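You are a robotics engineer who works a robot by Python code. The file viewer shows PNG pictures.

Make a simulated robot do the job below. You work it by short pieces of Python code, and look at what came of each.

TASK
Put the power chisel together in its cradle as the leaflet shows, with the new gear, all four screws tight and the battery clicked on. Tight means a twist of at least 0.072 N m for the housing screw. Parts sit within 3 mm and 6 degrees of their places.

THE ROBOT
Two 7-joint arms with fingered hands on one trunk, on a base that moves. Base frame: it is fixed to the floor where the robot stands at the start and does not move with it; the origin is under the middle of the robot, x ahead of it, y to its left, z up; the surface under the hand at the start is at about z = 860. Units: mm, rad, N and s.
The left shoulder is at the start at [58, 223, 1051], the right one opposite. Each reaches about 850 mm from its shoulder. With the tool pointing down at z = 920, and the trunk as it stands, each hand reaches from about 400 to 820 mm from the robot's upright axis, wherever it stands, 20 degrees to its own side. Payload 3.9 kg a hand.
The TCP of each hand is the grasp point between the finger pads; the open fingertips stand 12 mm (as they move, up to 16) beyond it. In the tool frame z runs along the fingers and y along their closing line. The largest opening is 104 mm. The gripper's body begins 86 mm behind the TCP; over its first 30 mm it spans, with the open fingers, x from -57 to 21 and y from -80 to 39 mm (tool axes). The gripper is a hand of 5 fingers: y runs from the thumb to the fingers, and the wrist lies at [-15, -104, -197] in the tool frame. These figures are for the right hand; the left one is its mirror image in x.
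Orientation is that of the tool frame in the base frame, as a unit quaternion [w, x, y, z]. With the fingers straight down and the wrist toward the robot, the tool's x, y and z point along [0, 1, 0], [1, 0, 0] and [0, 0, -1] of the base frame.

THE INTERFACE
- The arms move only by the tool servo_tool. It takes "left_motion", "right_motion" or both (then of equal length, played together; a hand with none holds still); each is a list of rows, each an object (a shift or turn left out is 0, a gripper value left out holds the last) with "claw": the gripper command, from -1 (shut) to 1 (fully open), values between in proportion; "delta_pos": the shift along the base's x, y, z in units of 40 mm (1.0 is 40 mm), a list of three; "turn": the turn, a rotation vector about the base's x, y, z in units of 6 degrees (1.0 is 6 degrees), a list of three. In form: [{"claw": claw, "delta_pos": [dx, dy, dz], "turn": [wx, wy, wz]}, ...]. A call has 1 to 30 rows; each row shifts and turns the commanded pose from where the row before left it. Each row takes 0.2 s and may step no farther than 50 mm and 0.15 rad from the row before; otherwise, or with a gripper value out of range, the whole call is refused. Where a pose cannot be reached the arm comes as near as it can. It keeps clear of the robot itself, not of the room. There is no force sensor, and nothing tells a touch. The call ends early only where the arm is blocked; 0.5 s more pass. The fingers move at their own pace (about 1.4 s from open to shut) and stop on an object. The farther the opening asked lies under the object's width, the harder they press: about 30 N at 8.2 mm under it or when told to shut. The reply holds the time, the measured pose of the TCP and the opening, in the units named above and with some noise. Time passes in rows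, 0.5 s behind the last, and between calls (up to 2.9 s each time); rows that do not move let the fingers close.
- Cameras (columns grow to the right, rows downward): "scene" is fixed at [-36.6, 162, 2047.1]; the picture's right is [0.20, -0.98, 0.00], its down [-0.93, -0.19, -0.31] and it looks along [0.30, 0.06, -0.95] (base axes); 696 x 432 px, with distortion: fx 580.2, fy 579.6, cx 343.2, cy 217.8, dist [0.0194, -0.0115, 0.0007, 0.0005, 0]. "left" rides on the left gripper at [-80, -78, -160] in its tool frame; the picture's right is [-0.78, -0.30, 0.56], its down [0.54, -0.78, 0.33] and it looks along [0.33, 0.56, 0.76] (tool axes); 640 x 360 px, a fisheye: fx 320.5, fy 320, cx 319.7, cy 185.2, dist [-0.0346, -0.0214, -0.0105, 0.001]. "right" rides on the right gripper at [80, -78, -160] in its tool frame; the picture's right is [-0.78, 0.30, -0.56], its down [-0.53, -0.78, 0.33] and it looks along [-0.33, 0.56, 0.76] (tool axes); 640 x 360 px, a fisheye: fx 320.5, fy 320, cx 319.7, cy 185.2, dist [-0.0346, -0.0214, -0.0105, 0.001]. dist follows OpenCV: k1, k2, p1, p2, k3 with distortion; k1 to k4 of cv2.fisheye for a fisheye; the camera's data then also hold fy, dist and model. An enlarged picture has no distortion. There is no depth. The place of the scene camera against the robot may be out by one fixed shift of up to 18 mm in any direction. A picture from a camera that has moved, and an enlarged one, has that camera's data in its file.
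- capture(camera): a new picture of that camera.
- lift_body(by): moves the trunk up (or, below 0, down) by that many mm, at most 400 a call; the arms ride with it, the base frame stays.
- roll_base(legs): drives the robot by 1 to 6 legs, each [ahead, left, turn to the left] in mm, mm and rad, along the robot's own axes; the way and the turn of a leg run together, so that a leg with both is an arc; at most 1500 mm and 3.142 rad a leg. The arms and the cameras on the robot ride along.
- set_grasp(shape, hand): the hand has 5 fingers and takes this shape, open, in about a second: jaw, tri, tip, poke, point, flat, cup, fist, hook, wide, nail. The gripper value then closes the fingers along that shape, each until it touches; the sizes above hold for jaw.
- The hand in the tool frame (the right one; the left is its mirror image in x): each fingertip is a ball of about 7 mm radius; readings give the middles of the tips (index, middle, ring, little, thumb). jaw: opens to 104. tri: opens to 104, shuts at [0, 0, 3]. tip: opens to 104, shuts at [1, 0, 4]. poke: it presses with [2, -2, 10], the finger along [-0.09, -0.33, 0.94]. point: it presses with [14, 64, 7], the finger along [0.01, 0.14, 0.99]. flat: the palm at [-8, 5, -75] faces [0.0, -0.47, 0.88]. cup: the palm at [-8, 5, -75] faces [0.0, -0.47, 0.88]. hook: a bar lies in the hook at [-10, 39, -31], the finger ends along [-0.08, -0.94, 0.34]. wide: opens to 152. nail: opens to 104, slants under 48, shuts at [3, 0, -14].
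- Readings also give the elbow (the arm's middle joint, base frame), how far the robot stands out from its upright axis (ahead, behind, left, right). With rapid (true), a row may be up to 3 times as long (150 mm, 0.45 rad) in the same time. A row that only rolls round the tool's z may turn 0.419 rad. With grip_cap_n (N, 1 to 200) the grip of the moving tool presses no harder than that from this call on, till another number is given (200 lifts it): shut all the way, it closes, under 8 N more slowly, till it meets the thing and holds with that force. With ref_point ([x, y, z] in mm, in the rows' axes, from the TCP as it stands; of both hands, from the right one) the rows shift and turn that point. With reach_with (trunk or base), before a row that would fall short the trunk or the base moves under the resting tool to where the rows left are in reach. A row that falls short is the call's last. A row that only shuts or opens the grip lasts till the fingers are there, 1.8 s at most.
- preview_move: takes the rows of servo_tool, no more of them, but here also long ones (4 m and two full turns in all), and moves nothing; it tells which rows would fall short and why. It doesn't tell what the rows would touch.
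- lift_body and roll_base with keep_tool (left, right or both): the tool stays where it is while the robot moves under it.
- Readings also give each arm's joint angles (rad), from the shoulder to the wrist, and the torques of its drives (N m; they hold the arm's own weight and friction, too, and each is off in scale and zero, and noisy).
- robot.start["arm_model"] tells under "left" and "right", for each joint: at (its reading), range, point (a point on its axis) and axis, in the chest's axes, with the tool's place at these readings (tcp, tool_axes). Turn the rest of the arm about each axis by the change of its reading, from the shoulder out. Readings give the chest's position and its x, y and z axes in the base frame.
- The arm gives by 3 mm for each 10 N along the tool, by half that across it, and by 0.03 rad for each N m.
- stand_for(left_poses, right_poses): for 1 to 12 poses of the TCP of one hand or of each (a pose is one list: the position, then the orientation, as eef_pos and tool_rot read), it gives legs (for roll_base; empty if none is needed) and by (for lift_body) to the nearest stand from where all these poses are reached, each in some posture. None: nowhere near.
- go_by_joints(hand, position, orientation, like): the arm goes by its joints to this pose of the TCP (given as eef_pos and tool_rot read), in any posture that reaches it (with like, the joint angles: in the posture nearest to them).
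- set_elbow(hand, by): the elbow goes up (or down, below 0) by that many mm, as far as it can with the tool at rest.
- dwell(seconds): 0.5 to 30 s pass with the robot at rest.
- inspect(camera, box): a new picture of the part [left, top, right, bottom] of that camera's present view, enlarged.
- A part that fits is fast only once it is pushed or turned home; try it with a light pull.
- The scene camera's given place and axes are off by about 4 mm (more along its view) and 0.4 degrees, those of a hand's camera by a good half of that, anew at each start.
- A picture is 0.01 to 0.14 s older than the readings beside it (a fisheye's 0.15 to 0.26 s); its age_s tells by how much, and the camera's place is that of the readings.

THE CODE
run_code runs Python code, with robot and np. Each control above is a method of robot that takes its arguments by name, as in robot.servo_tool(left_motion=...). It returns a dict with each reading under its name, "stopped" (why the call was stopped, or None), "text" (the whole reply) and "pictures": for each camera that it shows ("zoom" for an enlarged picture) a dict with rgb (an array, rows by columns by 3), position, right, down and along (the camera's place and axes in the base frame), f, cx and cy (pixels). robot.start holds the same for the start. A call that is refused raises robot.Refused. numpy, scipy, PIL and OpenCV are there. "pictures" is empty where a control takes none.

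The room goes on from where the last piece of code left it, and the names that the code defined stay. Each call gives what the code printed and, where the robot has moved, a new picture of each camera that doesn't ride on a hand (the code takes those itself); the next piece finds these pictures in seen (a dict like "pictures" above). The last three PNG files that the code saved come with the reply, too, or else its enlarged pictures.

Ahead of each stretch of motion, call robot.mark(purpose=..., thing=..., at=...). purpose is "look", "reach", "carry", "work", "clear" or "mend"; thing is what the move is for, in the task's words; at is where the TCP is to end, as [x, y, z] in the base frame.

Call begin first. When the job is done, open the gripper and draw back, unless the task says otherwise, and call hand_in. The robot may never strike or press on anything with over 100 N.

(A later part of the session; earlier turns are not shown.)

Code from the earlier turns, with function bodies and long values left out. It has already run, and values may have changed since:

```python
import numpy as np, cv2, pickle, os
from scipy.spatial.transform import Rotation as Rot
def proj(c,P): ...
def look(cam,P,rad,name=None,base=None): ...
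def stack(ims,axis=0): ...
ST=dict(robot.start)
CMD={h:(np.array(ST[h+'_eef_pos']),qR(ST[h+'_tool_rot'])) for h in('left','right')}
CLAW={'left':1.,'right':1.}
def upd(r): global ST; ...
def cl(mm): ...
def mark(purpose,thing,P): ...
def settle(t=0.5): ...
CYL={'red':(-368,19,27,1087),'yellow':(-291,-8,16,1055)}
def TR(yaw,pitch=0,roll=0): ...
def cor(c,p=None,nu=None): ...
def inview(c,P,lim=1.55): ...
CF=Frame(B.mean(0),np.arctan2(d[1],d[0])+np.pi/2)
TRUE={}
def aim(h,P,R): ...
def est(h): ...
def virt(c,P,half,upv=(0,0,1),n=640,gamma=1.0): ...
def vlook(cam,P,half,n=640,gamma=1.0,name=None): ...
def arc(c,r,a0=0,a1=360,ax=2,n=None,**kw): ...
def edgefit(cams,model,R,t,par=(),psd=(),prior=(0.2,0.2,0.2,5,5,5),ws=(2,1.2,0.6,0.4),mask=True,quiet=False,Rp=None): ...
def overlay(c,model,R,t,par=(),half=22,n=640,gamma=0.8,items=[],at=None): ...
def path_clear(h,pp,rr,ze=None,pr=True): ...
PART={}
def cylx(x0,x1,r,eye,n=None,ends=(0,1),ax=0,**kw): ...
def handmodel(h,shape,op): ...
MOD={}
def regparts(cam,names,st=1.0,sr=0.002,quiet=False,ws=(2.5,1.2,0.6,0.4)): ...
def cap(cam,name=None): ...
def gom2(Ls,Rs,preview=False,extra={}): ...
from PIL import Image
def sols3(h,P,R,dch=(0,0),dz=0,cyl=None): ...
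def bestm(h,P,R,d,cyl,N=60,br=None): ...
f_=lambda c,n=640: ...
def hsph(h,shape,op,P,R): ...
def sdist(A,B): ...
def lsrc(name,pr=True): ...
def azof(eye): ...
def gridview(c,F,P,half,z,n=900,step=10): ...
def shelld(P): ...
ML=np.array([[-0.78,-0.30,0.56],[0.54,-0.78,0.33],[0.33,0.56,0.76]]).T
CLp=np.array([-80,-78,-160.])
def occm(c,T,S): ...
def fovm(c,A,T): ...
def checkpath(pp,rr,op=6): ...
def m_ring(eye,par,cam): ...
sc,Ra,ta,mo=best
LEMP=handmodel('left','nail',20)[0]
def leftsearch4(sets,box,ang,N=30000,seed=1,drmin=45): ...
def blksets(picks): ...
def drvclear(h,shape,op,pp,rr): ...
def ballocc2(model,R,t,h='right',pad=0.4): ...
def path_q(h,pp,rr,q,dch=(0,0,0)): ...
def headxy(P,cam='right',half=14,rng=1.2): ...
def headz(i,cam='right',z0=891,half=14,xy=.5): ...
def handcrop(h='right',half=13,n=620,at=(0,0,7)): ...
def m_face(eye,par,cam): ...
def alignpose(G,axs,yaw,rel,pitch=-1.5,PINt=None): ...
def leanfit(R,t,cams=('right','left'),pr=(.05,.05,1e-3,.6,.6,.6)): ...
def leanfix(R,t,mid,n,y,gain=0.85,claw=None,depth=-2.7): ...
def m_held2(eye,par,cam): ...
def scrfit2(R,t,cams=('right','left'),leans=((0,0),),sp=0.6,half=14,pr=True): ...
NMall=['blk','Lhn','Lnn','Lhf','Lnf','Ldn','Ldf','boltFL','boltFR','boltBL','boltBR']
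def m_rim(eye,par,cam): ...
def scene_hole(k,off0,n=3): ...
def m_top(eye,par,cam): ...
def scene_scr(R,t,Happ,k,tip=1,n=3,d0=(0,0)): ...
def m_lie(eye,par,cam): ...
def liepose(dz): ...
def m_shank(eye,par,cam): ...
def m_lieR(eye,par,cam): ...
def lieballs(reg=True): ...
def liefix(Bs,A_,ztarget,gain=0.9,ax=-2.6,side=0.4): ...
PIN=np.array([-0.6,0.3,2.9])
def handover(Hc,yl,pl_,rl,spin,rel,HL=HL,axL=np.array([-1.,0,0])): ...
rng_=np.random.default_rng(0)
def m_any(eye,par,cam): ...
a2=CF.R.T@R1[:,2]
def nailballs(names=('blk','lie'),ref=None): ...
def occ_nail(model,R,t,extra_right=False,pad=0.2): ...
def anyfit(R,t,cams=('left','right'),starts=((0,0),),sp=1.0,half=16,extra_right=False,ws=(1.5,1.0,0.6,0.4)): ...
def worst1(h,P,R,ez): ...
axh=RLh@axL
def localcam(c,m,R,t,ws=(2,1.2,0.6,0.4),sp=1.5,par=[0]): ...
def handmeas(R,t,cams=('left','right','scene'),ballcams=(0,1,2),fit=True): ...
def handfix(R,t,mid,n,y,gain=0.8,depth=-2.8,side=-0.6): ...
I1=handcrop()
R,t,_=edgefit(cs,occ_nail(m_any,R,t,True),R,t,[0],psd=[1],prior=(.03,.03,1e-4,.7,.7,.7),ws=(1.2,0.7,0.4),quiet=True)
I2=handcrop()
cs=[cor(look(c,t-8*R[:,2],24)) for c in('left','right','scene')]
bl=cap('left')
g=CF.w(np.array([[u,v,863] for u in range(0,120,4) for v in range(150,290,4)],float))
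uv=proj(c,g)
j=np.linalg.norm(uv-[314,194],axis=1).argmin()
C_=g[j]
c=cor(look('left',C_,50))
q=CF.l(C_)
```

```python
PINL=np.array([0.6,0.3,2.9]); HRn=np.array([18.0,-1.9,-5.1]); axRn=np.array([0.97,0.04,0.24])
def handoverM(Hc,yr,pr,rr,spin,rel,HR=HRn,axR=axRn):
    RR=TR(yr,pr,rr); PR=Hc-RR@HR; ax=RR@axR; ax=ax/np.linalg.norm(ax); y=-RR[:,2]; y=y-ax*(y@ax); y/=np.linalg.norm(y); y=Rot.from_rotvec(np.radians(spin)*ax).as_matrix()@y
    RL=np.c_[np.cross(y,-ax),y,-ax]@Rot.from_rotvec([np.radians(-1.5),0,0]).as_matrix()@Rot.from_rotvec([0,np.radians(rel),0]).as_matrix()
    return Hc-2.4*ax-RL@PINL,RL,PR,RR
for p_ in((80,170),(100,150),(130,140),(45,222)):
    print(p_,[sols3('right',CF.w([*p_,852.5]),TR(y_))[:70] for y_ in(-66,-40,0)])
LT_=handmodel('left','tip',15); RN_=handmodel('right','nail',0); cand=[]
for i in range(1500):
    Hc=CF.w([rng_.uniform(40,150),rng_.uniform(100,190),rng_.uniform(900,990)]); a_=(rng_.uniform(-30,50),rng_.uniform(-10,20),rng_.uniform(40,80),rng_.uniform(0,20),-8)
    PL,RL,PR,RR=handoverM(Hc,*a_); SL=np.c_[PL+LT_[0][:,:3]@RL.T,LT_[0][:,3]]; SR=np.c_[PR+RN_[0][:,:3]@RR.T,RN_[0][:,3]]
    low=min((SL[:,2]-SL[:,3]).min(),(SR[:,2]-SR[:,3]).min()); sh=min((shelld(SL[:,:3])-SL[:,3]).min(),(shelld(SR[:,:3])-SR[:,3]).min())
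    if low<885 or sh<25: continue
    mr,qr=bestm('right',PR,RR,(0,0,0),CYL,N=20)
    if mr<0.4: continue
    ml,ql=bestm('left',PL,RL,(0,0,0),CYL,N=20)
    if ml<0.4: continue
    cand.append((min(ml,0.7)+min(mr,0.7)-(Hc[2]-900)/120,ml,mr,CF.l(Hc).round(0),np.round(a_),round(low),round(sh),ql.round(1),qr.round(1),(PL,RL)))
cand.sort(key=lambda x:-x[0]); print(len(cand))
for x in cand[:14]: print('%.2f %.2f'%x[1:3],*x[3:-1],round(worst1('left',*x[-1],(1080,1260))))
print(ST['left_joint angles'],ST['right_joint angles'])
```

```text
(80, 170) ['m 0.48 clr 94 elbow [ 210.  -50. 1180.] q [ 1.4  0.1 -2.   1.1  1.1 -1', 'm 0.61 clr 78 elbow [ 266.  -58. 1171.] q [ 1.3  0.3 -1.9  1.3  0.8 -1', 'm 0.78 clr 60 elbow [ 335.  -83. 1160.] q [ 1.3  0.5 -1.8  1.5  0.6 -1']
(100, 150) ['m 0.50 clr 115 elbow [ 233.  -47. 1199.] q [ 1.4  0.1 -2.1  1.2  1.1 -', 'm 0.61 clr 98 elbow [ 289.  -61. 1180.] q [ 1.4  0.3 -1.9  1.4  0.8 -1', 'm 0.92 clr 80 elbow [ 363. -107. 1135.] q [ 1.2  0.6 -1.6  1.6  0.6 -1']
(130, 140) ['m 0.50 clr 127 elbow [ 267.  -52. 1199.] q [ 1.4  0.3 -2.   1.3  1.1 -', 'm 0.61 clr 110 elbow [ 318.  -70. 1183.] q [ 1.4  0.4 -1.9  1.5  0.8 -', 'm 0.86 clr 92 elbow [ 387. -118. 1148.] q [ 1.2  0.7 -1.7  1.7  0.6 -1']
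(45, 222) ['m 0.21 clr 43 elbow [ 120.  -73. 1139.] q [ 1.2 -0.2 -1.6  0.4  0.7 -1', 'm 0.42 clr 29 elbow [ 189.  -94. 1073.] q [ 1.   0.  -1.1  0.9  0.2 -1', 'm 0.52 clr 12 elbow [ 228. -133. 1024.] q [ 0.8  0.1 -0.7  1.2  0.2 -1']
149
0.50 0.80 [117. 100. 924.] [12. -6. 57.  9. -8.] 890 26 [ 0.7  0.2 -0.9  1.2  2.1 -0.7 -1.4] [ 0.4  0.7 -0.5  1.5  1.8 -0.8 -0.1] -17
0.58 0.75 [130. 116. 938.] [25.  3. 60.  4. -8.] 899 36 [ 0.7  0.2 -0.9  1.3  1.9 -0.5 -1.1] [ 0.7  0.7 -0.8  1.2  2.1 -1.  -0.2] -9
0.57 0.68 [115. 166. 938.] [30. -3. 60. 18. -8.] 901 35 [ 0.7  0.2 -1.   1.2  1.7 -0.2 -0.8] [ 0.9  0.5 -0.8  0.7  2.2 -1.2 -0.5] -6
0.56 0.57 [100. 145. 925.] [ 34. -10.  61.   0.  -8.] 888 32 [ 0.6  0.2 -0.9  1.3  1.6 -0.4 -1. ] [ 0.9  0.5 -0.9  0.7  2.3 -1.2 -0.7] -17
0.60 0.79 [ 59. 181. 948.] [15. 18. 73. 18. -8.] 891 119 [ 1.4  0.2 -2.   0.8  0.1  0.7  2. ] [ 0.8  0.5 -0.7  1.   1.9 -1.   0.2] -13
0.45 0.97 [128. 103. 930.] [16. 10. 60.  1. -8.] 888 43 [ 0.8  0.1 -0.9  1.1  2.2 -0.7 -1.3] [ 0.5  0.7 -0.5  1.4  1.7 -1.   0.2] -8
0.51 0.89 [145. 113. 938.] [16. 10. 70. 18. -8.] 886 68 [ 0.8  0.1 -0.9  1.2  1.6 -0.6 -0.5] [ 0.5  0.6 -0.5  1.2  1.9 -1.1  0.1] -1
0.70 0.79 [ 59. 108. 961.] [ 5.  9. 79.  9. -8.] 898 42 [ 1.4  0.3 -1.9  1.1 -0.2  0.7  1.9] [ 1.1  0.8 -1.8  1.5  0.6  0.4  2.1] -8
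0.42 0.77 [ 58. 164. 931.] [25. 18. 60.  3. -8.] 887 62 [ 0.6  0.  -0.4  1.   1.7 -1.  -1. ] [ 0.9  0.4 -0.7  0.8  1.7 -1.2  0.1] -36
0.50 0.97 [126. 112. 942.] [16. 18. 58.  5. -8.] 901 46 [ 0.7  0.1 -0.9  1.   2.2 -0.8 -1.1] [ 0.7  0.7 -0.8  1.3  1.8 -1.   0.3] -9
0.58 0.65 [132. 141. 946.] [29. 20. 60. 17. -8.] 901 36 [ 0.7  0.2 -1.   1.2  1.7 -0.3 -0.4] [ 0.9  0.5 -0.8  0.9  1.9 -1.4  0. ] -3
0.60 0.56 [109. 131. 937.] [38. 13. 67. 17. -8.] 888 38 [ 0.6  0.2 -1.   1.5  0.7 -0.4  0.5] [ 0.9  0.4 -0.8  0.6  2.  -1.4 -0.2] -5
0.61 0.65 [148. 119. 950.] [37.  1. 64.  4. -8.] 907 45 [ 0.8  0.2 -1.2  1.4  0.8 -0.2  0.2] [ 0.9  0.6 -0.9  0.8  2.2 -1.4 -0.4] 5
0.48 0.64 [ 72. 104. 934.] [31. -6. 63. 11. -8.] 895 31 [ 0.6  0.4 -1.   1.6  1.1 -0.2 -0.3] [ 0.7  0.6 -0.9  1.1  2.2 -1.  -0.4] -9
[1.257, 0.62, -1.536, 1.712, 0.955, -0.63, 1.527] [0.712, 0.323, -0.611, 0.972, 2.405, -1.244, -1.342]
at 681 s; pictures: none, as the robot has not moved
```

```python
c=cor(look('left',CF.w([36,218,863]),20)); axs=CF.R@np.array([-0.39,0.91,0.15]); R1=Rot.align_vectors([axs],[[0,0,1]])[0].as_matrix(); t1=CF.w([31.5,227,864.2])
mo=occ_nail(m_any,R1,t1); R1,t1,_=edgefit([c],mo,R1,t1,[0],psd=[1],prior=(.08,.08,1e-4,2,2,.05),ws=(3,2,1.0,0.6,0.4),quiet=True); a2=CF.R.T@R1[:,2]; print(CF.l(t1),a2,np.degrees(np.arctan2(-a2[1],-a2[0]))); LIE=(R1,t1)
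overlay(c,m_any,R1,t1,[0],half=16,n=600,at=t1-10*R1[:,2],gamma=0.6).save('a.png')
def rp(uv,z,yaw,roll): R=TR(yaw,-1.5,roll); return CF.w([uv[0],uv[1],z])-R@PIN,R
sets=[(hsph('right','tip',9,*rp((95,175),867,121,-42)),np.array([CF.w([88,187,862.5])]),False),(hsph('right','tip',9,*rp((95,175),900,110,0)),np.array([CF.w([90,185,886])]),False)]
sets+=[(hsph('right','tip',9,*rp((36,218),867+dz,-66,0)),np.zeros((0,3)),False) for dz in(0,40)]
def leftsearch5(sets,box,ang,N=20000,seed=1,drmin=45):
    rng_=np.random.default_rng(seed); cand=[]; T=np.concatenate([t for S,t,sh in sets]); RALL=np.concatenate([S[::3] for S,t,sh in sets]); Pn,Rn=CMD['left']
    for i in range(N):
        P=CF.w([rng_.uniform(*b) for b in box]); yw,pt,rl=[rng_.uniform(*b) for b in ang]; R=TR(yw,pt,rl); cp=P+R@CLp
        fv=fovm(cp,R@ML,T).min()
        if fv<4: continue
        S=np.c_[P+LEMP[:,:3]@R.T,LEMP[:,3]]
        if (S[:,2]-S[:,3]).min()<950 or occm(cp,T,S).min()<10: continue
        dr=sdist(S[::2],RALL)
        if dr<drmin: continue
        mg=[occm(cp,t,S_).min() for S_,t,sh in sets if len(t)]
        if min(mg)<1.0: continue
        cost=np.linalg.norm(P-Pn)+150*Rot.from_matrix(R@Rn.T).magnitude()+0.7*np.linalg.norm(cp-T.mean(0)); cand.append((cost,P,R,(yw,pt,rl),np.round(mg,1),np.round([fv,dr])))
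    cand.sort(key=lambda x:x[0]); out=[]
    for x in cand[:150]:
        w_=worst1('left',x[1],x[2],(1125,1300))
        if w_>25: out.append(x); print('%.0f'%x[0],CF.l(x[1]).round(0),CF.l(x[1]+x[2]@CLp).round(0),np.round(x[3]),x[4],x[5],round(w_))
        if len(out)>7: break
    return out
cand=leftsearch5(sets,((-260,-100),(40,260),(1000,1180)),((-90,10),(-40,20),(-60,40)))
print(sols3('right',*rp((36,218),867,-66,0)))
```

```text
Traceback (most recent call last):
  File "code471", line 2, in <module>
    mo=occ_nail(m_any,R1,t1); R1,t1,_=edgefit([c],mo,R1,t1,[0],psd=[1],prior=(.08,.08,1e-4,2,2,.05),ws=(3,2,1.0,0.6,0.4),quiet=True); a2=CF.R.T@R1[:,2]; print(CF.l(t1),a2,np.degrees(np.arctan2(-a2[1],-a2[0]))); LIE=(R1,t1)
                                      ~~~~~~~^^^^^^^^^^^^^^^^^^^^^^^^^^^^^^^^^^^^^^^^^^^^^^^^^^^^^^^^^^^^^^^^^^^^^^^^^^^^^^^^^^^^^^^
ValueError: need at least one array to concatenate
at 681 s; pictures: 6190_zoom.png
```

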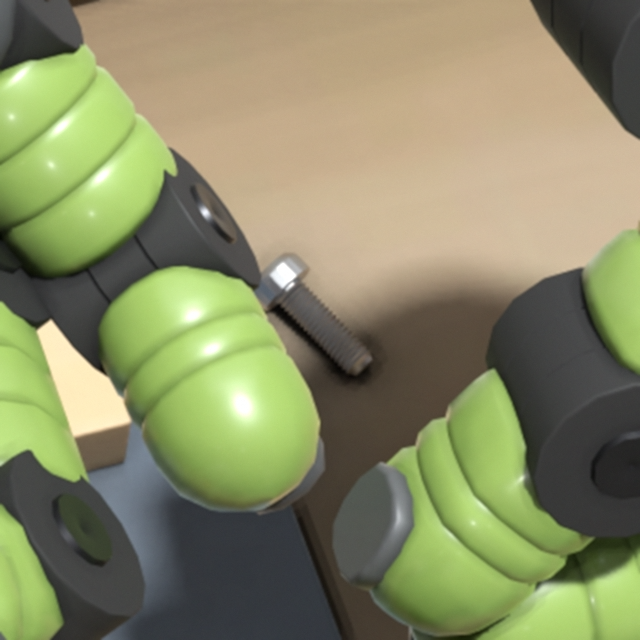

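```python
try:
    R1,t1,_=edgefit([c],m_any,R1,t1,[0],psd=[1],prior=(.08,.08,1e-4,2,2,.05),ws=(3,2,1.0,0.6,0.4),quiet=True,mask=False)
except Exception as ex_: print(ex_)
a2=CF.R.T@R1[:,2]; print(CF.l(t1),a2,np.degrees(np.arctan2(-a2[1],-a2[0]))); LIE=(R1,t1)
overlay(c,m_any,R1,t1,[0],half=16,n=600,at=t1-10*R1[:,2],gamma=0.6).save('a.png')
def rp(uv,z,yaw,roll): R=TR(yaw,-1.5,roll); return CF.w([uv[0],uv[1],z])-R@PIN,R
sets=[(hsph('right','tip',9,*rp((95,175),867,121,-42)),np.array([CF.w([88,187,862.5])]),False),(hsph('right','tip',9,*rp((95,175),900,110,0)),np.array([CF.w([90,185,886])]),False)]
sets+=[(hsph('right','tip',9,*rp((36,218),867+dz,-66,0)),np.zeros((0,3)),False) for dz in(0,40)]
def leftsearch5(sets,box,ang,N=20000,seed=1,drmin=45):
    rng_=np.random.default_rng(seed); cand=[]; T=np.concatenate([t for S,t,sh in sets]); RALL=np.concatenate([S[::3] for S,t,sh in sets]); Pn,Rn=CMD['left']
    for i in range(N):
        P=CF.w([rng_.uniform(*b) for b in box]); yw,pt,rl=[rng_.uniform(*b) for b in ang]; R=TR(yw,pt,rl); cp=P+R@CLp
        fv=fovm(cp,R@ML,T).min()
        if fv<4: continue
        S=np.c_[P+LEMP[:,:3]@R.T,LEMP[:,3]]
        if (S[:,2]-S[:,3]).min()<950 or occm(cp,T,S).min()<10: continue
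        dr=sdist(S[::2],RALL)
        if dr<drmin: continue
        mg=[occm(cp,t,S_).min() for S_,t,sh in sets if len(t)]
        if min(mg)<1.0: continue
        cost=np.linalg.norm(P-Pn)+150*Rot.from_matrix(R@Rn.T).magnitude()+0.7*np.linalg.norm(cp-T.mean(0)); cand.append((cost,P,R,(yw,pt,rl),np.round(mg,1),np.round([fv,dr])))
    cand.sort(key=lambda x:x[0]); out=[]
    for x in cand[:150]:
        w_=worst1('left',x[1],x[2],(1125,1300))
        if w_>25: out.append(x); print('%.0f'%x[0],CF.l(x[1]).round(0),CF.l(x[1]+x[2]@CLp).round(0),np.round(x[3]),x[4],x[5],round(w_))
        if len(out)>7: break
    return out
cand=leftsearch5(sets,((-260,-100),(40,260),(1000,1180)),((-90,10),(-40,20),(-60,40)))
print(sols3('right',*rp((36,218),867,-66,0)))
```

```text
[ 31.19 228.02 864.2 ] [-0.46  0.87  0.17] -62.48128917652128
460 [-127.   70. 1001.] [-176.   19. 1183.] [  3.   9. -43.] [8.1 2.6] [25. 73.] 29
471 [-124.  113. 1027.] [-154.   18. 1195.] [  9.  -4. -41.] [8.  1.5] [21. 55.] 54
477 [-148.  167. 1021.] [-197.  127. 1205.] [ -8.  10. -41.] [10.3  5. ] [26. 67.] 39
480 [-128.  209. 1001.] [-176.  183. 1189.] [-18.  12. -38.] [11.   7.2] [25. 47.] 32
484 [-123.   47. 1012.] [-178.   18. 1197.] [ -7.  14. -43.] [8.2 2.5] [18. 69.] 40
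488 [-134.  231. 1000.] [-118.  160. 1182.] [ -7.   3. -19.] [10.7  1.9] [ 9. 54.] 52
489 [-148.   85. 1001.] [-204.   53. 1185.] [  1.  15. -45.] [9.  4.5] [24. 85.] 27
492 [-131.  212. 1024.] [-188.  125. 1189.] [-12.  -6. -38.] [10.2  5.2] [19. 53.] 45
m 0.21 clr 55 elbow [ 121.  -70. 1145.] q [ 1.2 -0.2 -1.6  0.5  0.7 -1.6  2. ]
at 681 s; pictures: a.png
```

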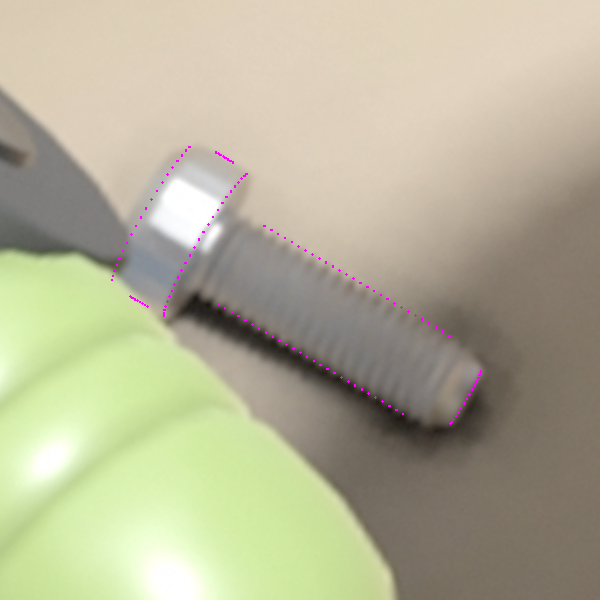

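```python
PLo,RLo=CF.w([-150,160,1025]),TR(-8,9,-40); Pl,Rl=CMD['left']; Pq,Rq=CMD['right']; TRUE['right']=(CF.R@np.array([0.3,1.0,0]),np.eye(3))
Ls=[([(Pl-axh*22,Rl),(CF.w([-85,140,995]),TR(-5,7,-42)),(PLo,RLo)],dict(vmax=30))]
R1,t1=LIE; GV=t1-11*R1[:,2]; PINV=np.array([0.2,-0.5,3.3]); RV=TR(-62,-1.5,0)
def vpose(z,sh=(0,0)): return aim('right',np.r_[(GV+CF.R@[sh[0],sh[1],0])[:2],z]-RV@PINV,RV)
Rs=[([(Pq+axh*25,Rq),(CF.w([62,160,985]),TR(25,-35,8)),(CF.w([52,200,935]),TR(-35,-8,2)),vpose(895,(1,0)),vpose(877,(1,0))],dict(vmax=30,wmax=0.13))]
(pl,rl_),(pr_,rr_)=gom2(Ls,Rs,preview=True); ol=path_clear('left',pl,rl_); or_=path_clear('right',pr_,rr_)
print([round(float(sdist(hsph('left','nail',16,pl[i],rl_[i]),hsph('right','tip',0,pr_[i],rr_[i])))) for i in range(len(pl))]); checkpath(pr_,rr_,0)
```

```text
24 rows: every row is in reach
clr [36. 31. 30. 36. 42. 50. 58. 62. 62. 62. 62. 62. 62. 62. 62. 62. 62. 62. 62. 62. 62. 62. 62. 62. 62.] 
margin [0.81 0.81 0.81 0.82 0.85 0.9  0.94 0.97 0.97 0.97 0.97 0.97 0.97 0.97 0.97 0.97 0.97 0.97 0.97 0.97 0.97 0.97 0.97 0.97 0.97] 
elbow z [1164. 1162. 1174. 1190. 1202. 1210. 1213. 1214. 1214. 1214. 1214. 1214. 1214. 1214. 1214. 1214. 1214. 1214. 1214. 1214. 1214. 1214. 1214. 1214. 1214.] 
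q end [ 1.41  0.85 -1.54  1.55  1.73 -0.7   0.71]
clr [150. 154. 160. 164. 168. 168. 167. 165. 162. 159. 154. 148. 141. 134. 127. 120. 113. 106.  99.  92.  85.  78.  71.  64.  59.] 
margin [0.46 0.45 0.47 0.53 0.6  0.7  0.83 0.8  0.73 0.67 0.63 0.62 0.63 0.66 0.59 0.51 0.44 0.38 0.32 0.26 0.2  0.14 0.09 0.07 0.07] 
elbow z [1022. 1024. 1023. 1021. 1023. 1031. 1048. 1093. 1050. 1019.  998.  984.  975.  970.  969.  971.  977.  985.  996. 1010. 1025. 1044. 1066. 1078. 1078.] 
q end [ 0.92 -0.33 -0.37  0.67 -0.57 -1.62  1.54]
[3, 29, 67, 96, 127, 158, 183, 196, 199, 201, 200, 201, 201, 179, 156, 134, 113, 96, 83, 73, 65, 60, 62, 63, 60]
shell [ 89. 100. 111. 113. 111. 110. 108. 106. 105. 105. 107. 109. 111. 112. 115. 117. 120. 124. 128. 134. 140. 144. 144. 141. 136.]
at 681 s; pictures: scene
```

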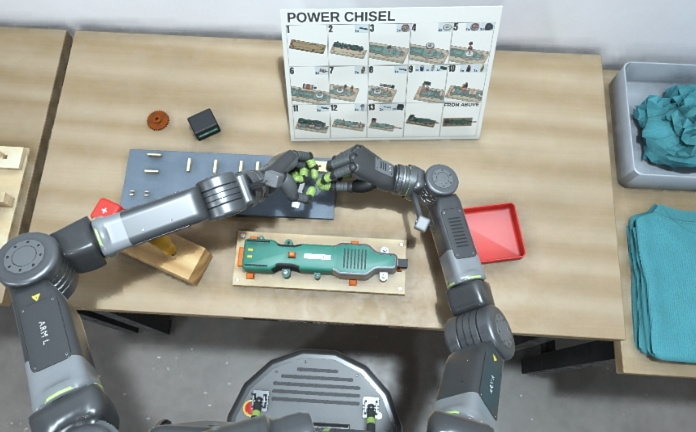

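```python
RV=TR(117.5,-1.5,-8)
Rs=[([(Pq+axh*25,Rq),(CF.w([55,160,985]),TR(72,-36,4)),(CF.w([45,203,930]),TR(106,-8,-6)),vpose(895,(1,0)),vpose(877,(1,0))],dict(vmax=30,wmax=0.13))]
(pl,rl_),(pr_,rr_)=gom2(Ls,Rs,preview=True); or_=path_clear('right',pr_,rr_)
dd=[round(float(sdist(hsph('left','nail',16,pl[i],rl_[i]),hsph('right','tip',0,pr_[i],rr_[i])))) for i in range(len(pl))]; print(dd)
def leafd(S):
    q=CF.l(S[:,:3]); a=np.array([-84,273,862.]); e1_=np.array([414,34,0.]); e2_=np.array([-10,150,261.]); d=q-a; s=np.clip(d@e1_/(e1_@e1_),0,1); t=np.clip(d@e2_/(e2_@e2_),0,1)
    return (np.linalg.norm(d-s[:,None]*e1_-t[:,None]*e2_,axis=1)-S[:,3]).min()
print([round(leafd(hsph('right','tip',0,p,r))) for p,r in zip(pr_,rr_)])
```

```text
15 rows: right hand would fall short: row 13, 14, 15 (row 13: the arm is stretched; short by 14.0 mm and 0.087 rad; the last pose is in reach with the trunk moved by -200.0 mm; with reach_with the robot looks for a place from which the rows are in reach)
clr [150. 155. 158. 159. 157. 154. 150. 140. 130. 119. 108.  96.  84.  nan  nan  nan] 
margin [0.46 0.45 0.49 0.56 0.64 0.73 0.84 0.87 0.86 0.77 0.69 0.62 0.37  nan  nan  nan] 
elbow z [1022. 1024. 1031. 1039. 1048. 1057. 1066. 1079. 1092. 1106. 1121. 1136. 1156.   nan   nan   nan] 
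q end [ 1.25  0.11 -1.06  0.4   1.8  -1.45 -1.77]
[3, 29, 68, 98, 129, 161, 181, 186, 181, 176, 172, 168, 161, 152, 153, 156]
[151, 155, 163, 164, 161, 156, 152, 142, 133, 122, 111, 99, 87, 70, 59, 56]
at 681 s; pictures: scene
```

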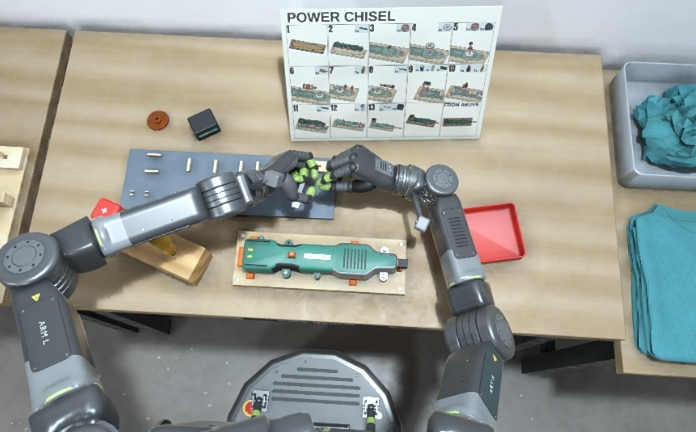

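```python
for rl in(-18,-24,-30,-36):
    RV=TR(117.5,-1.5,rl); P_,R_=vpose(866.5); P2_,R2_=rp((52,222),866.5,117.5,rl); print(rl,sols3('right',P_,R_),'|',sols3('right',P2_,R2_)[:30])
for yw,rl in((90,-20),(60,-12),(30,-6),(0,0),(-20,0),(-58,0)): print(yw,rl,sols3('right',*rp((100,165),866.5,yw,rl)))
for p_ in((90,160),(110,140),(60,150)): print('left',p_,[sols3('left',CF.w([*p_,852.5]),TR(y_))[:42] for y_ in(-40,-15,10)])
```

```text
-18 m 0.31 clr 59 elbow [ 177.  -71. 1118.] q [ 1.1 -0.1  0.   0.3  0.7 -1.5 -2.2] | m 0.18 clr 56 elbow [ 178.  -6
-24 m 0.59 clr 64 elbow [ 248.  -78. 1107.] q [ 1.1  0.2 -1.   0.6  1.7 -1.2 -2. ] | m 0.54 clr 61 elbow [ 237.  -8
-30 m 0.73 clr 67 elbow [ 289.  -73. 1140.] q [ 1.2  0.3 -1.6  0.8 -0.9  0.9  1. ] | m 0.71 clr 64 elbow [ 289.  -8
-36 m 0.80 clr 69 elbow [ 309.  -82. 1135.] q [ 1.2  0.4 -1.6  0.9 -0.8  0.8  0.9] | m 0.81 clr 66 elbow [ 313.  -8
90 -20 m 1.06 clr 105 elbow [ 387. -122. 1139.] q [ 1.2  0.7 -1.5  1.3  1.8 -0.7 -1.2]
60 -12 m 1.04 clr 85 elbow [ 388. -122. 1139.] q [ 1.2  0.7 -1.5  1.5  1.2 -0.6 -0.2]
30 -6 m 0.96 clr 74 elbow [ 375. -132. 1103.] q [ 1.   0.6 -1.3  1.6  0.7 -0.9  0.5]
0 0 m 0.94 clr 75 elbow [ 361. -103. 1144.] q [ 1.2  0.6 -1.6  1.6  0.6 -1.1  1.3]
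-20 0 m 0.74 clr 82 elbow [ 326.  -75. 1173.] q [ 1.3  0.4 -1.8  1.5  0.6 -1.3  1.7]
-58 0 m 0.53 clr 101 elbow [ 242.  -47. 1206.] q [ 1.5  0.2 -2.   1.2  1.1 -1.5  2.3]
left (90, 160) ['m 0.44 clr 39 elbow [-235.  -65. 1133.] q ', 'm 0.37 clr 42 elbow [-214.  -75. 1113.] q ', 'm 0.23 clr 70 elbow [-169.  -82. 1115.] q ']
left (110, 140) ['m 0.41 clr 34 elbow [-228.  -73. 1115.] q ', 'm 0.34 clr 49 elbow [-203.  -78. 1110.] q ', 'm 0.20 clr 88 elbow [-157.  -89. 1108.] q ']
left (60, 150) ['m 0.53 clr 49 elbow [-266.  -57. 1159.] q ', 'm 0.47 clr 38 elbow [-247.  -63. 1139.] q ', 'm 0.35 clr 45 elbow [-208.  -79. 1105.] q ']
at 681 s; pictures: none, as the robot has not moved
```

```python
RV=TR(117.5,-1.5,-27)
Rs=[([(Pq+axh*25,Rq),(CF.w([55,160,985]),TR(72,-36,-2)),(CF.w([45,200,930]),TR(106,-8,-22)),vpose(897,(1.5,0)),vpose(879,(1.5,0))],dict(vmax=30,wmax=0.13))]
(pl,rl_),(pr_,rr_)=gom2(Ls,Rs,preview=True); or_=path_clear('right',pr_,rr_)
if not np.isnan(or_).any():
    mark('mend','screw',pr_[-1]); gom2(Ls,Rs); settle(); TRUE['left']=(np.zeros(3),np.eye(3))
    bl,br=cap('left'),cap('right'); print([k for k in NMall if inview(cor(bl),PART[k][1],1.9)],[k for k in NMall if inview(cor(br),PART[k][1],1.9)]); stack([f_(bl,540),f_(br,540)],1).save('b.png')
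    regparts('right',['blk']); regparts('left',['blk','boltBR','Lnf'])
    stack([overlay(cor(look(c,GV+[0,0,6],34)),m_any,*LIE,[0],half=28,n=800,at=GV+[0,0,6],gamma=0.7) for c in('left','right')],1).save('a.png')
```

```text
16 rows: every row is in reach
clr [150. 154. 159. 161. 161. 160. 158. 155. 147. 139. 131. 122. 112. 101.  87.  77.  72.] 
margin [0.46 0.45 0.48 0.55 0.63 0.72 0.82 0.91 0.94 0.95 0.91 0.87 0.82 0.77 0.71 0.67 0.66] 
elbow z [1022. 1024. 1030. 1035. 1042. 1049. 1057. 1065. 1073. 1080. 1087. 1094. 1101. 1106. 1109. 1106. 1103.] 
q end [ 1.07  0.26 -1.02  0.76  1.72 -1.19 -2.01]
left t 684.3 uvz [-152.96  157.95 1023.4 ] yaw -8.02 err [-2.96 -2.05 -1.6 ] [ 0.06 -0.06 -0.01] open 16.9 nail stopped None
   q [ 1.38  0.86 -1.51  1.56  1.71 -0.72  0.73] tau [15.    1.31  6.19  0.34  0.17  0.65 -0.12] elbow [-481. -148. 1208.]
   tips [[-3.0, 15.8, -13.2], [9.5, -2.8, -47.1], [25.0, -7.6, -55.4], [37.0, -8.7, -62.2], [-1.5, -15.9, -14.7]]
right t 684.3 uvz [ 35.04 217.34 882.9 ] yaw 117.40 err [-2.59  1.29  0.86] [ 0.07 -0.03 -0.1 ] open 0.0 tip stopped None
   q [ 1.06  0.25 -0.98  0.75  1.69 -1.2  -2.01] tau [17.24  1.64  4.42  4.    0.74  0.24  0.2 ] elbow [ 266.  -87. 1105.]
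   tips [[1.5, 5.2, 4.2], [-8.6, -3.3, -52.9], [-24.3, -6.0, -60.2], [-36.1, -6.6, -66.9], [0.5, -7.4, 2.8]]
['blk', 'Lnn', 'Lhf', 'Lnf', 'Ldn', 'Ldf', 'boltFR', 'boltBL', 'boltBR'] ['blk', 'Ldf', 'boltBL']
  right true [ 37.99 216.14 881.38] yaw 117.48 true-cmd [ 0.36  0.09 -0.66] blk 99/139
  left true [-153.11  158.52 1023.9 ] yaw -7.96 true-cmd [-3.11 -1.48 -1.1 ] blk 219/251 boltBR 49/50 Lnf 37/108
at 685 s; pictures: scene, b.png, a.png
```

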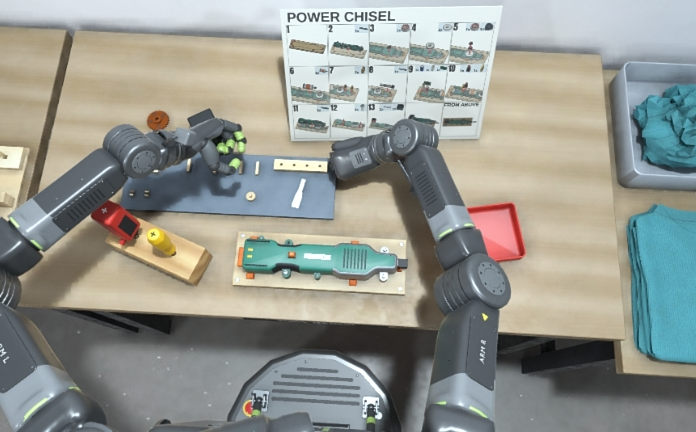

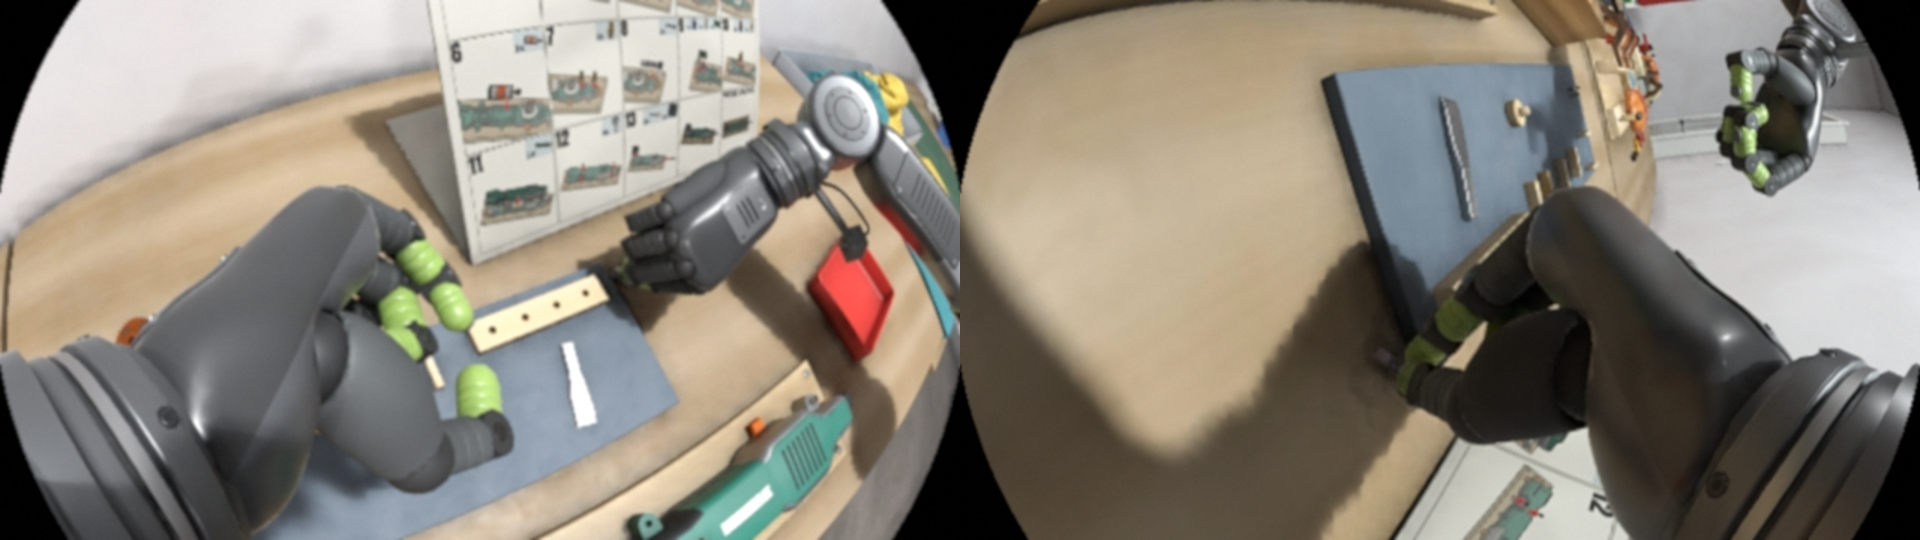

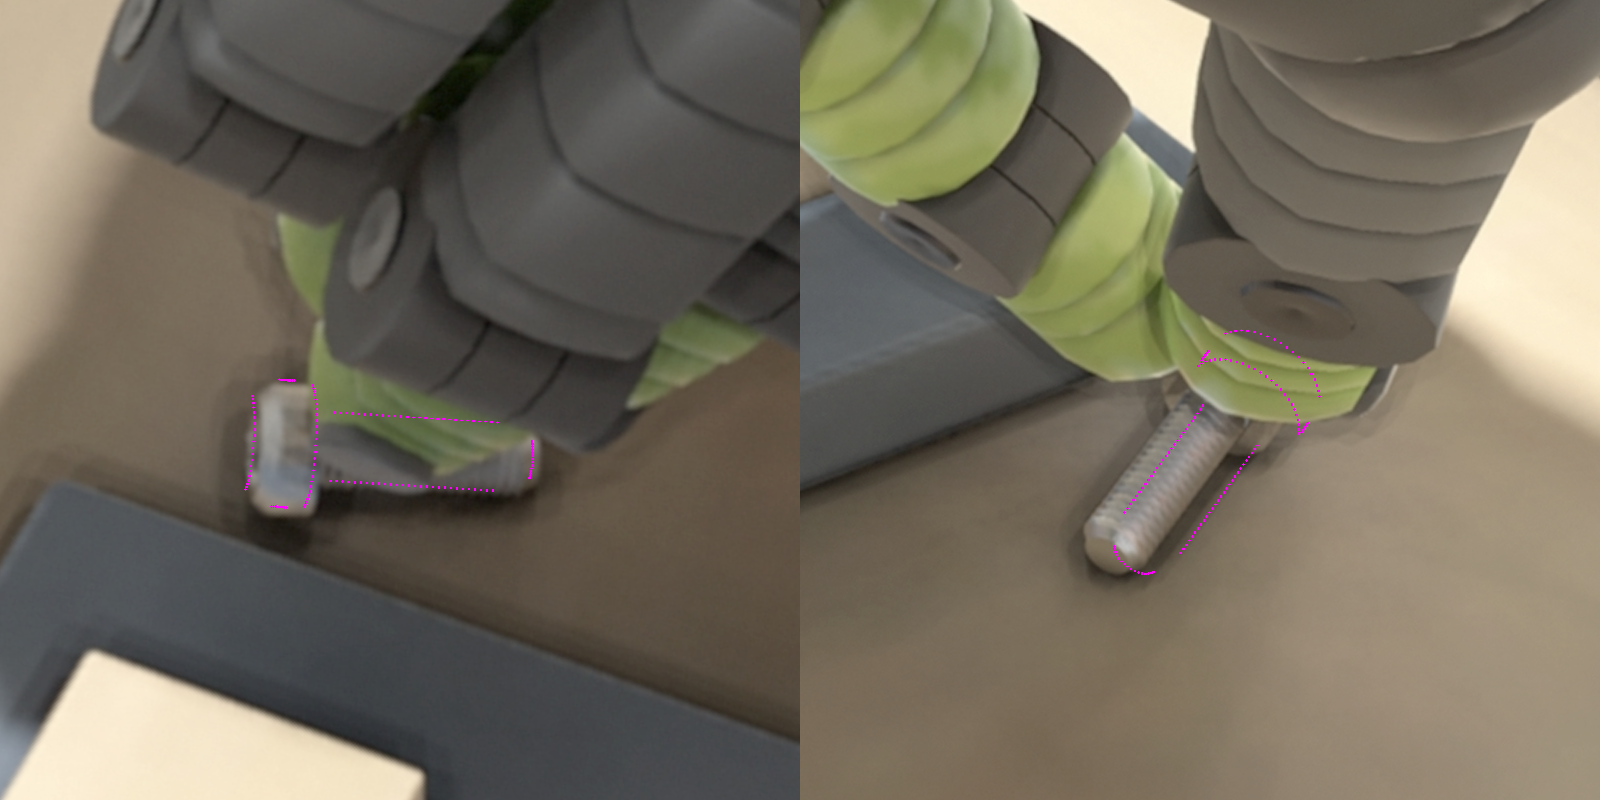

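```python
c=cor(look('left',GV,20)); R1,t1,_=edgefit([c],m_any,*LIE,[0],psd=[1],prior=(.02,.02,1e-4,1,1,.05),ws=(1.0,0.6,0.4),quiet=True,mask=False); print(CF.l(t1)); LIE=(R1,t1); PART['lie']=(R1,t1,[0])
def m_tipend(eye,par,cam): return cylx(-18.8,-8,2.42,eye,ax=2,ends=(),n=30)+[arc([0,0,-20.28],1.68,n=24)]
MOD['lie']=m_tipend; regparts('right',['lie'],ws=(3,2,1.2,0.6,0.4),st=1.5); overlay(cor(look('right',GV,22)),m_any,*LIE,[0],half=20,n=700,at=GV+[0,0,4],gamma=0.7).save('a.png')
yl=np.cross([0,0,1],R1[:,2]); yl/=np.linalg.norm(yl); A_=np.c_[np.cross(yl,[0,0,1]),yl,[0,0,1]]; pe_,Re_=est('right'); F=np.array(ST['right_fingertips'])[[0,4]]-[0.7,0,0]
for f in F: b=pe_+Re_@f; print((A_.T@(b-t1))[:2],CF.l(b))
print(CF.R.T@A_[:,1])
```

```text
[ 30.92 227.41 864.2 ]
  right true [ 38.46 217.51 881.03] yaw 117.44 true-cmd [ 0.83  1.46 -1.02] lie 84/84
[-11.04   3.27] [ 33.2  216.13 877.06]
[-10.89  -9.37] [ 44.3  222.18 878.43]
[-0.88 -0.47  0.  ]
at 685 s; pictures: a.png
```

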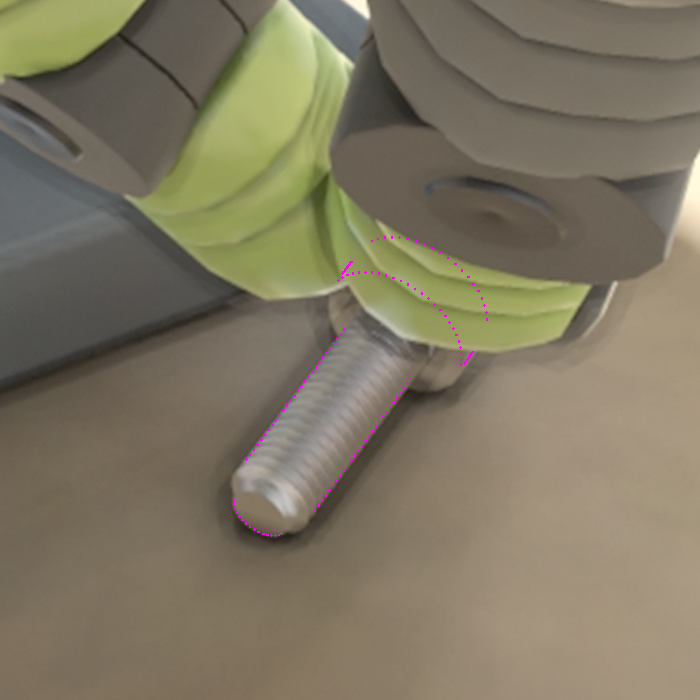

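```python
for n in ['gom','grip','vpose','lieballs','rp','handcrop','anyfit','m_any','nailballs','est','aim','nudge','mark','settle','cap','look','vlook']:
    try:
        _=lsrc(n)
    except Exception as e:
        print(n,e)
```

```text
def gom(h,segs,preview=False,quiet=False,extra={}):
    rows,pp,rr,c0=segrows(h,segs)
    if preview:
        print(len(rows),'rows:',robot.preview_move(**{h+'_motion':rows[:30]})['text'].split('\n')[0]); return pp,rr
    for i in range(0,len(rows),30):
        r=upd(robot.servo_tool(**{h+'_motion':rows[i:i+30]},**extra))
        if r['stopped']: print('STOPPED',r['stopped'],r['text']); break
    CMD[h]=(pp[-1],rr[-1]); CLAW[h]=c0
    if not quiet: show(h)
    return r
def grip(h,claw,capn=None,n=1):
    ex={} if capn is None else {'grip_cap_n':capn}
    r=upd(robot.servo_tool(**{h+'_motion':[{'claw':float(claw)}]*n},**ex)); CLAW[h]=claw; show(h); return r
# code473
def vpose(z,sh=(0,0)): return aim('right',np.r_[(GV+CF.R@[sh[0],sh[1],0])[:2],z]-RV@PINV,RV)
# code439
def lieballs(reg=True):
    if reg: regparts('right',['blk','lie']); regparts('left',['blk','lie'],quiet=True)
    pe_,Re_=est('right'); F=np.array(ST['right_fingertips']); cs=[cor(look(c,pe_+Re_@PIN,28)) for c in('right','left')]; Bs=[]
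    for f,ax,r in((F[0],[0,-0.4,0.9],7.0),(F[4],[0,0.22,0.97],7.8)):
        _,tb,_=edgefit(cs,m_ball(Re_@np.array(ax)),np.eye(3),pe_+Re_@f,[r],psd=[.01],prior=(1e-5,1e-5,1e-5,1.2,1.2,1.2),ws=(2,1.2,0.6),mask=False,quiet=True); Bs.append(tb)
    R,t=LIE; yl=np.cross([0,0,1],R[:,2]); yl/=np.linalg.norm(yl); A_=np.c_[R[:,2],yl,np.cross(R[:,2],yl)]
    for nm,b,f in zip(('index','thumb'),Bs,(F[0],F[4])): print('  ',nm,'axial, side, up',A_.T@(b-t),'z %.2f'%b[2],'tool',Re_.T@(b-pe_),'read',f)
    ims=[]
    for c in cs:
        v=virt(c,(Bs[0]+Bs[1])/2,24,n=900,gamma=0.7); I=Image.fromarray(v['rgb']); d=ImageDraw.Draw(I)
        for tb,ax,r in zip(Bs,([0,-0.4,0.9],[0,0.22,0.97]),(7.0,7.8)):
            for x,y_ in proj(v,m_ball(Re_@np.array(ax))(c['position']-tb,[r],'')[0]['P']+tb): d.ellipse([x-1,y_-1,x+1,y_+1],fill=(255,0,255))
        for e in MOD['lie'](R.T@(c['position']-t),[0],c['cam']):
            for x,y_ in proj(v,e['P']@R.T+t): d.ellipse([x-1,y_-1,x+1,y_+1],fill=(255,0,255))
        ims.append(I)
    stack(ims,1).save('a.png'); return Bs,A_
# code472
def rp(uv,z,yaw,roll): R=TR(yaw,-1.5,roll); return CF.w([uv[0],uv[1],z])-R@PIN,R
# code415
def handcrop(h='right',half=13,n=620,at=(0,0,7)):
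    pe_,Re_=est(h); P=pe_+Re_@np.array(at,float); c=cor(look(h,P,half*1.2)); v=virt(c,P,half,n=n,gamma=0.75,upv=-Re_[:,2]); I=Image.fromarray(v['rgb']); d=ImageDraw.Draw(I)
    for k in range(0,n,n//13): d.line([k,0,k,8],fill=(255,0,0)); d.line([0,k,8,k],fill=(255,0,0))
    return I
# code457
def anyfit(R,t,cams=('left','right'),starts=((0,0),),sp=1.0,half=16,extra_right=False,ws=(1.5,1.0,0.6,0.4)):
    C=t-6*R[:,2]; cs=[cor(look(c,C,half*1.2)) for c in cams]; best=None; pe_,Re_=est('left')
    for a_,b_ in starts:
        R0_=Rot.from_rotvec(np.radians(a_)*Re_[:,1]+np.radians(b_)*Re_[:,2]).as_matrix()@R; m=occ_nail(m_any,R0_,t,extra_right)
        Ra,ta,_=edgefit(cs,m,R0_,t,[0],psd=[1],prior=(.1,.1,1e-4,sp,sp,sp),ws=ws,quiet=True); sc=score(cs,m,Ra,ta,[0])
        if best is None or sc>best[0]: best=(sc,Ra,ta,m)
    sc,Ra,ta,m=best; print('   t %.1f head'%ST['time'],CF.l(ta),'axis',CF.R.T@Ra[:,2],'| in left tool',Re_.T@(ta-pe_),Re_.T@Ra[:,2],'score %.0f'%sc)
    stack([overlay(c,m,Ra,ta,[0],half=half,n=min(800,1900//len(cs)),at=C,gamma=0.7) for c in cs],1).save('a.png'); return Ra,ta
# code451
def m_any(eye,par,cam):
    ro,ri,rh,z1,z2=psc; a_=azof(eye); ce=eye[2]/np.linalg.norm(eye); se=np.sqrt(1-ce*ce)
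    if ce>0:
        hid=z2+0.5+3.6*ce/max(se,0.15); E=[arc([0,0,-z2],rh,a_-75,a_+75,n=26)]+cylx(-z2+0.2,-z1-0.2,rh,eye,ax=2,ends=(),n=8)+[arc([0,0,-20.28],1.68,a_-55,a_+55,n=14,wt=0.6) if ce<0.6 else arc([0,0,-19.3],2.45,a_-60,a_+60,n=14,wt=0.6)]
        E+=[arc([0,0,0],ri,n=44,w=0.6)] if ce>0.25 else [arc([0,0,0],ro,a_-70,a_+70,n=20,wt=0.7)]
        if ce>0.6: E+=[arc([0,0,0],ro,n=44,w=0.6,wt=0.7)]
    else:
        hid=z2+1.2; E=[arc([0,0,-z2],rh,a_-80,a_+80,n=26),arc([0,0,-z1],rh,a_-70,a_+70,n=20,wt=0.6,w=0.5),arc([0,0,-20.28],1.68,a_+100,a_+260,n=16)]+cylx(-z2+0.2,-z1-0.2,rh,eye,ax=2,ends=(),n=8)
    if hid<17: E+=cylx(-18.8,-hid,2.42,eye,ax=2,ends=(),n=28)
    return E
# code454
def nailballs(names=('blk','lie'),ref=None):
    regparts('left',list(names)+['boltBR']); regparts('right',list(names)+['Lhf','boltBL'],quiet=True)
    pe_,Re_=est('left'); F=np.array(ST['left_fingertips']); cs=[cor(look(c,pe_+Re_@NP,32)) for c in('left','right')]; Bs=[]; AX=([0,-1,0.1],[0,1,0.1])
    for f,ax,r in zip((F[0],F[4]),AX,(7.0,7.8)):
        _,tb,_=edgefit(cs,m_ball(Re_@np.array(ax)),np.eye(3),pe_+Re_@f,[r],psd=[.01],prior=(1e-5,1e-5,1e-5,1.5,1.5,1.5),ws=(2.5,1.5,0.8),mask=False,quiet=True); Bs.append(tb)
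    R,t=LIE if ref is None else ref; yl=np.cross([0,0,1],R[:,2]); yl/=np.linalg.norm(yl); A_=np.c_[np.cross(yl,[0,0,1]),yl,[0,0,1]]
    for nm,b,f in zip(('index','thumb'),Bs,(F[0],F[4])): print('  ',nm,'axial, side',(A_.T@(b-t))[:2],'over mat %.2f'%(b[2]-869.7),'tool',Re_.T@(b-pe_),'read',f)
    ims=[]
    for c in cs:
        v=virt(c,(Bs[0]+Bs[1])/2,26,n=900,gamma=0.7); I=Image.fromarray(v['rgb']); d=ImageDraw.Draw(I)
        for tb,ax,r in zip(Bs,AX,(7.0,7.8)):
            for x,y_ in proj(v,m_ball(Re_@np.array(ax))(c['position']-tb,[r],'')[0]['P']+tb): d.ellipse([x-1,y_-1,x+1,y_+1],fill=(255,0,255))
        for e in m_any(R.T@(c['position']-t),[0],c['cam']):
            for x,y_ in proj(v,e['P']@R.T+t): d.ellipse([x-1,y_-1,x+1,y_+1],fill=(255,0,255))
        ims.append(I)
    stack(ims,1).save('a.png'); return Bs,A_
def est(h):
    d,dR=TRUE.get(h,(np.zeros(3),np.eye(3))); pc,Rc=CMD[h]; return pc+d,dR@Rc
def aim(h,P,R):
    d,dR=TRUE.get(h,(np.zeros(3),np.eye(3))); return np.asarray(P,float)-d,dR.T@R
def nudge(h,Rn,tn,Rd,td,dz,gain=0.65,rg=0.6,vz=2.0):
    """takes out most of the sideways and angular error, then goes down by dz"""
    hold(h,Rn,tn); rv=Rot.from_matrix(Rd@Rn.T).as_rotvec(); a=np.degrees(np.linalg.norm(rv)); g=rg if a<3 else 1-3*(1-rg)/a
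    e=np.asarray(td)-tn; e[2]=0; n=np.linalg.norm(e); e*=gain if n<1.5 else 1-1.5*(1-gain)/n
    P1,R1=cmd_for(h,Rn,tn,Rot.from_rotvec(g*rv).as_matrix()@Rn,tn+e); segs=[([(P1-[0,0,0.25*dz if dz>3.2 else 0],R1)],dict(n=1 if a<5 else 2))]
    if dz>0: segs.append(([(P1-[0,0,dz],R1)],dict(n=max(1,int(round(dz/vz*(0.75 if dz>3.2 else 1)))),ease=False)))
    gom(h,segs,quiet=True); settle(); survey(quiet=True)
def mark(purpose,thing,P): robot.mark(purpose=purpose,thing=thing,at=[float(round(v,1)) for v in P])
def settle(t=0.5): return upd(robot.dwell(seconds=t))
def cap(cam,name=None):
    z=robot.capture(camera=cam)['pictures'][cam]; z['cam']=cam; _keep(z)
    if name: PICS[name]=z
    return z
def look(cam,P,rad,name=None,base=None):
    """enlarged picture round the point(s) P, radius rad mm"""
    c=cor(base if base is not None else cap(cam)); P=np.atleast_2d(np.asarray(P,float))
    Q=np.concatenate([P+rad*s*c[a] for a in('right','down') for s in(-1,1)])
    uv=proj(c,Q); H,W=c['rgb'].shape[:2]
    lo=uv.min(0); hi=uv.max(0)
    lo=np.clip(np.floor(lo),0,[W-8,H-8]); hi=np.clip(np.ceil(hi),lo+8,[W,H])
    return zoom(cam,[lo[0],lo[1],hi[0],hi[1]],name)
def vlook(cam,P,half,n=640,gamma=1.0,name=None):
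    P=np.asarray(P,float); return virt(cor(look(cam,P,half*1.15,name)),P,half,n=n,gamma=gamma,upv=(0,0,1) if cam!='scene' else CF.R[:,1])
at 685 s; pictures: none, as the robot has not moved
```

```python
Bs,A_=lieballs()
print(CF.l(Bs[0]),CF.l(Bs[1]),CF.l(LIE[1]),CF.R.T@LIE[0][:,2]); print(CF.l(np.r_[GV[:2],860]),PINV)
v=vlook('scene',CF.w([25,205,865]),90,n=900,gamma=0.8); Image.fromarray(v['rgb']).save('b.png')
z=cap('left'); z2=cap('right'); stack([Image.fromarray(z['rgb']),Image.fromarray(z2['rgb'])],1).save('c.png')
```

```text
right true [ 38.81 216.63 880.74] yaw 117.47 true-cmd [ 1.18  0.58 -1.31] blk 92/136 lie 72/83
   index axial, side, up [-8.65  3.64 14.34] z 876.90 tool [-0.22  5.48  4.57] read [1.5 5.2 4.2]
   thumb axial, side, up [-8.29 -7.98 15.25] z 877.86 tool [-1.05 -6.11  3.58] read [ 0.5 -7.4  2.8]
[ 32.81 216.07 876.9 ] [ 42.99 221.69 877.86] [ 30.92 227.41 864.2 ] [-0.46  0.87  0.17]
[ 36.2  218.42 860.  ] [ 0.2 -0.5  3.3]
at 685 s; pictures: a.png, b.png, c.png
```

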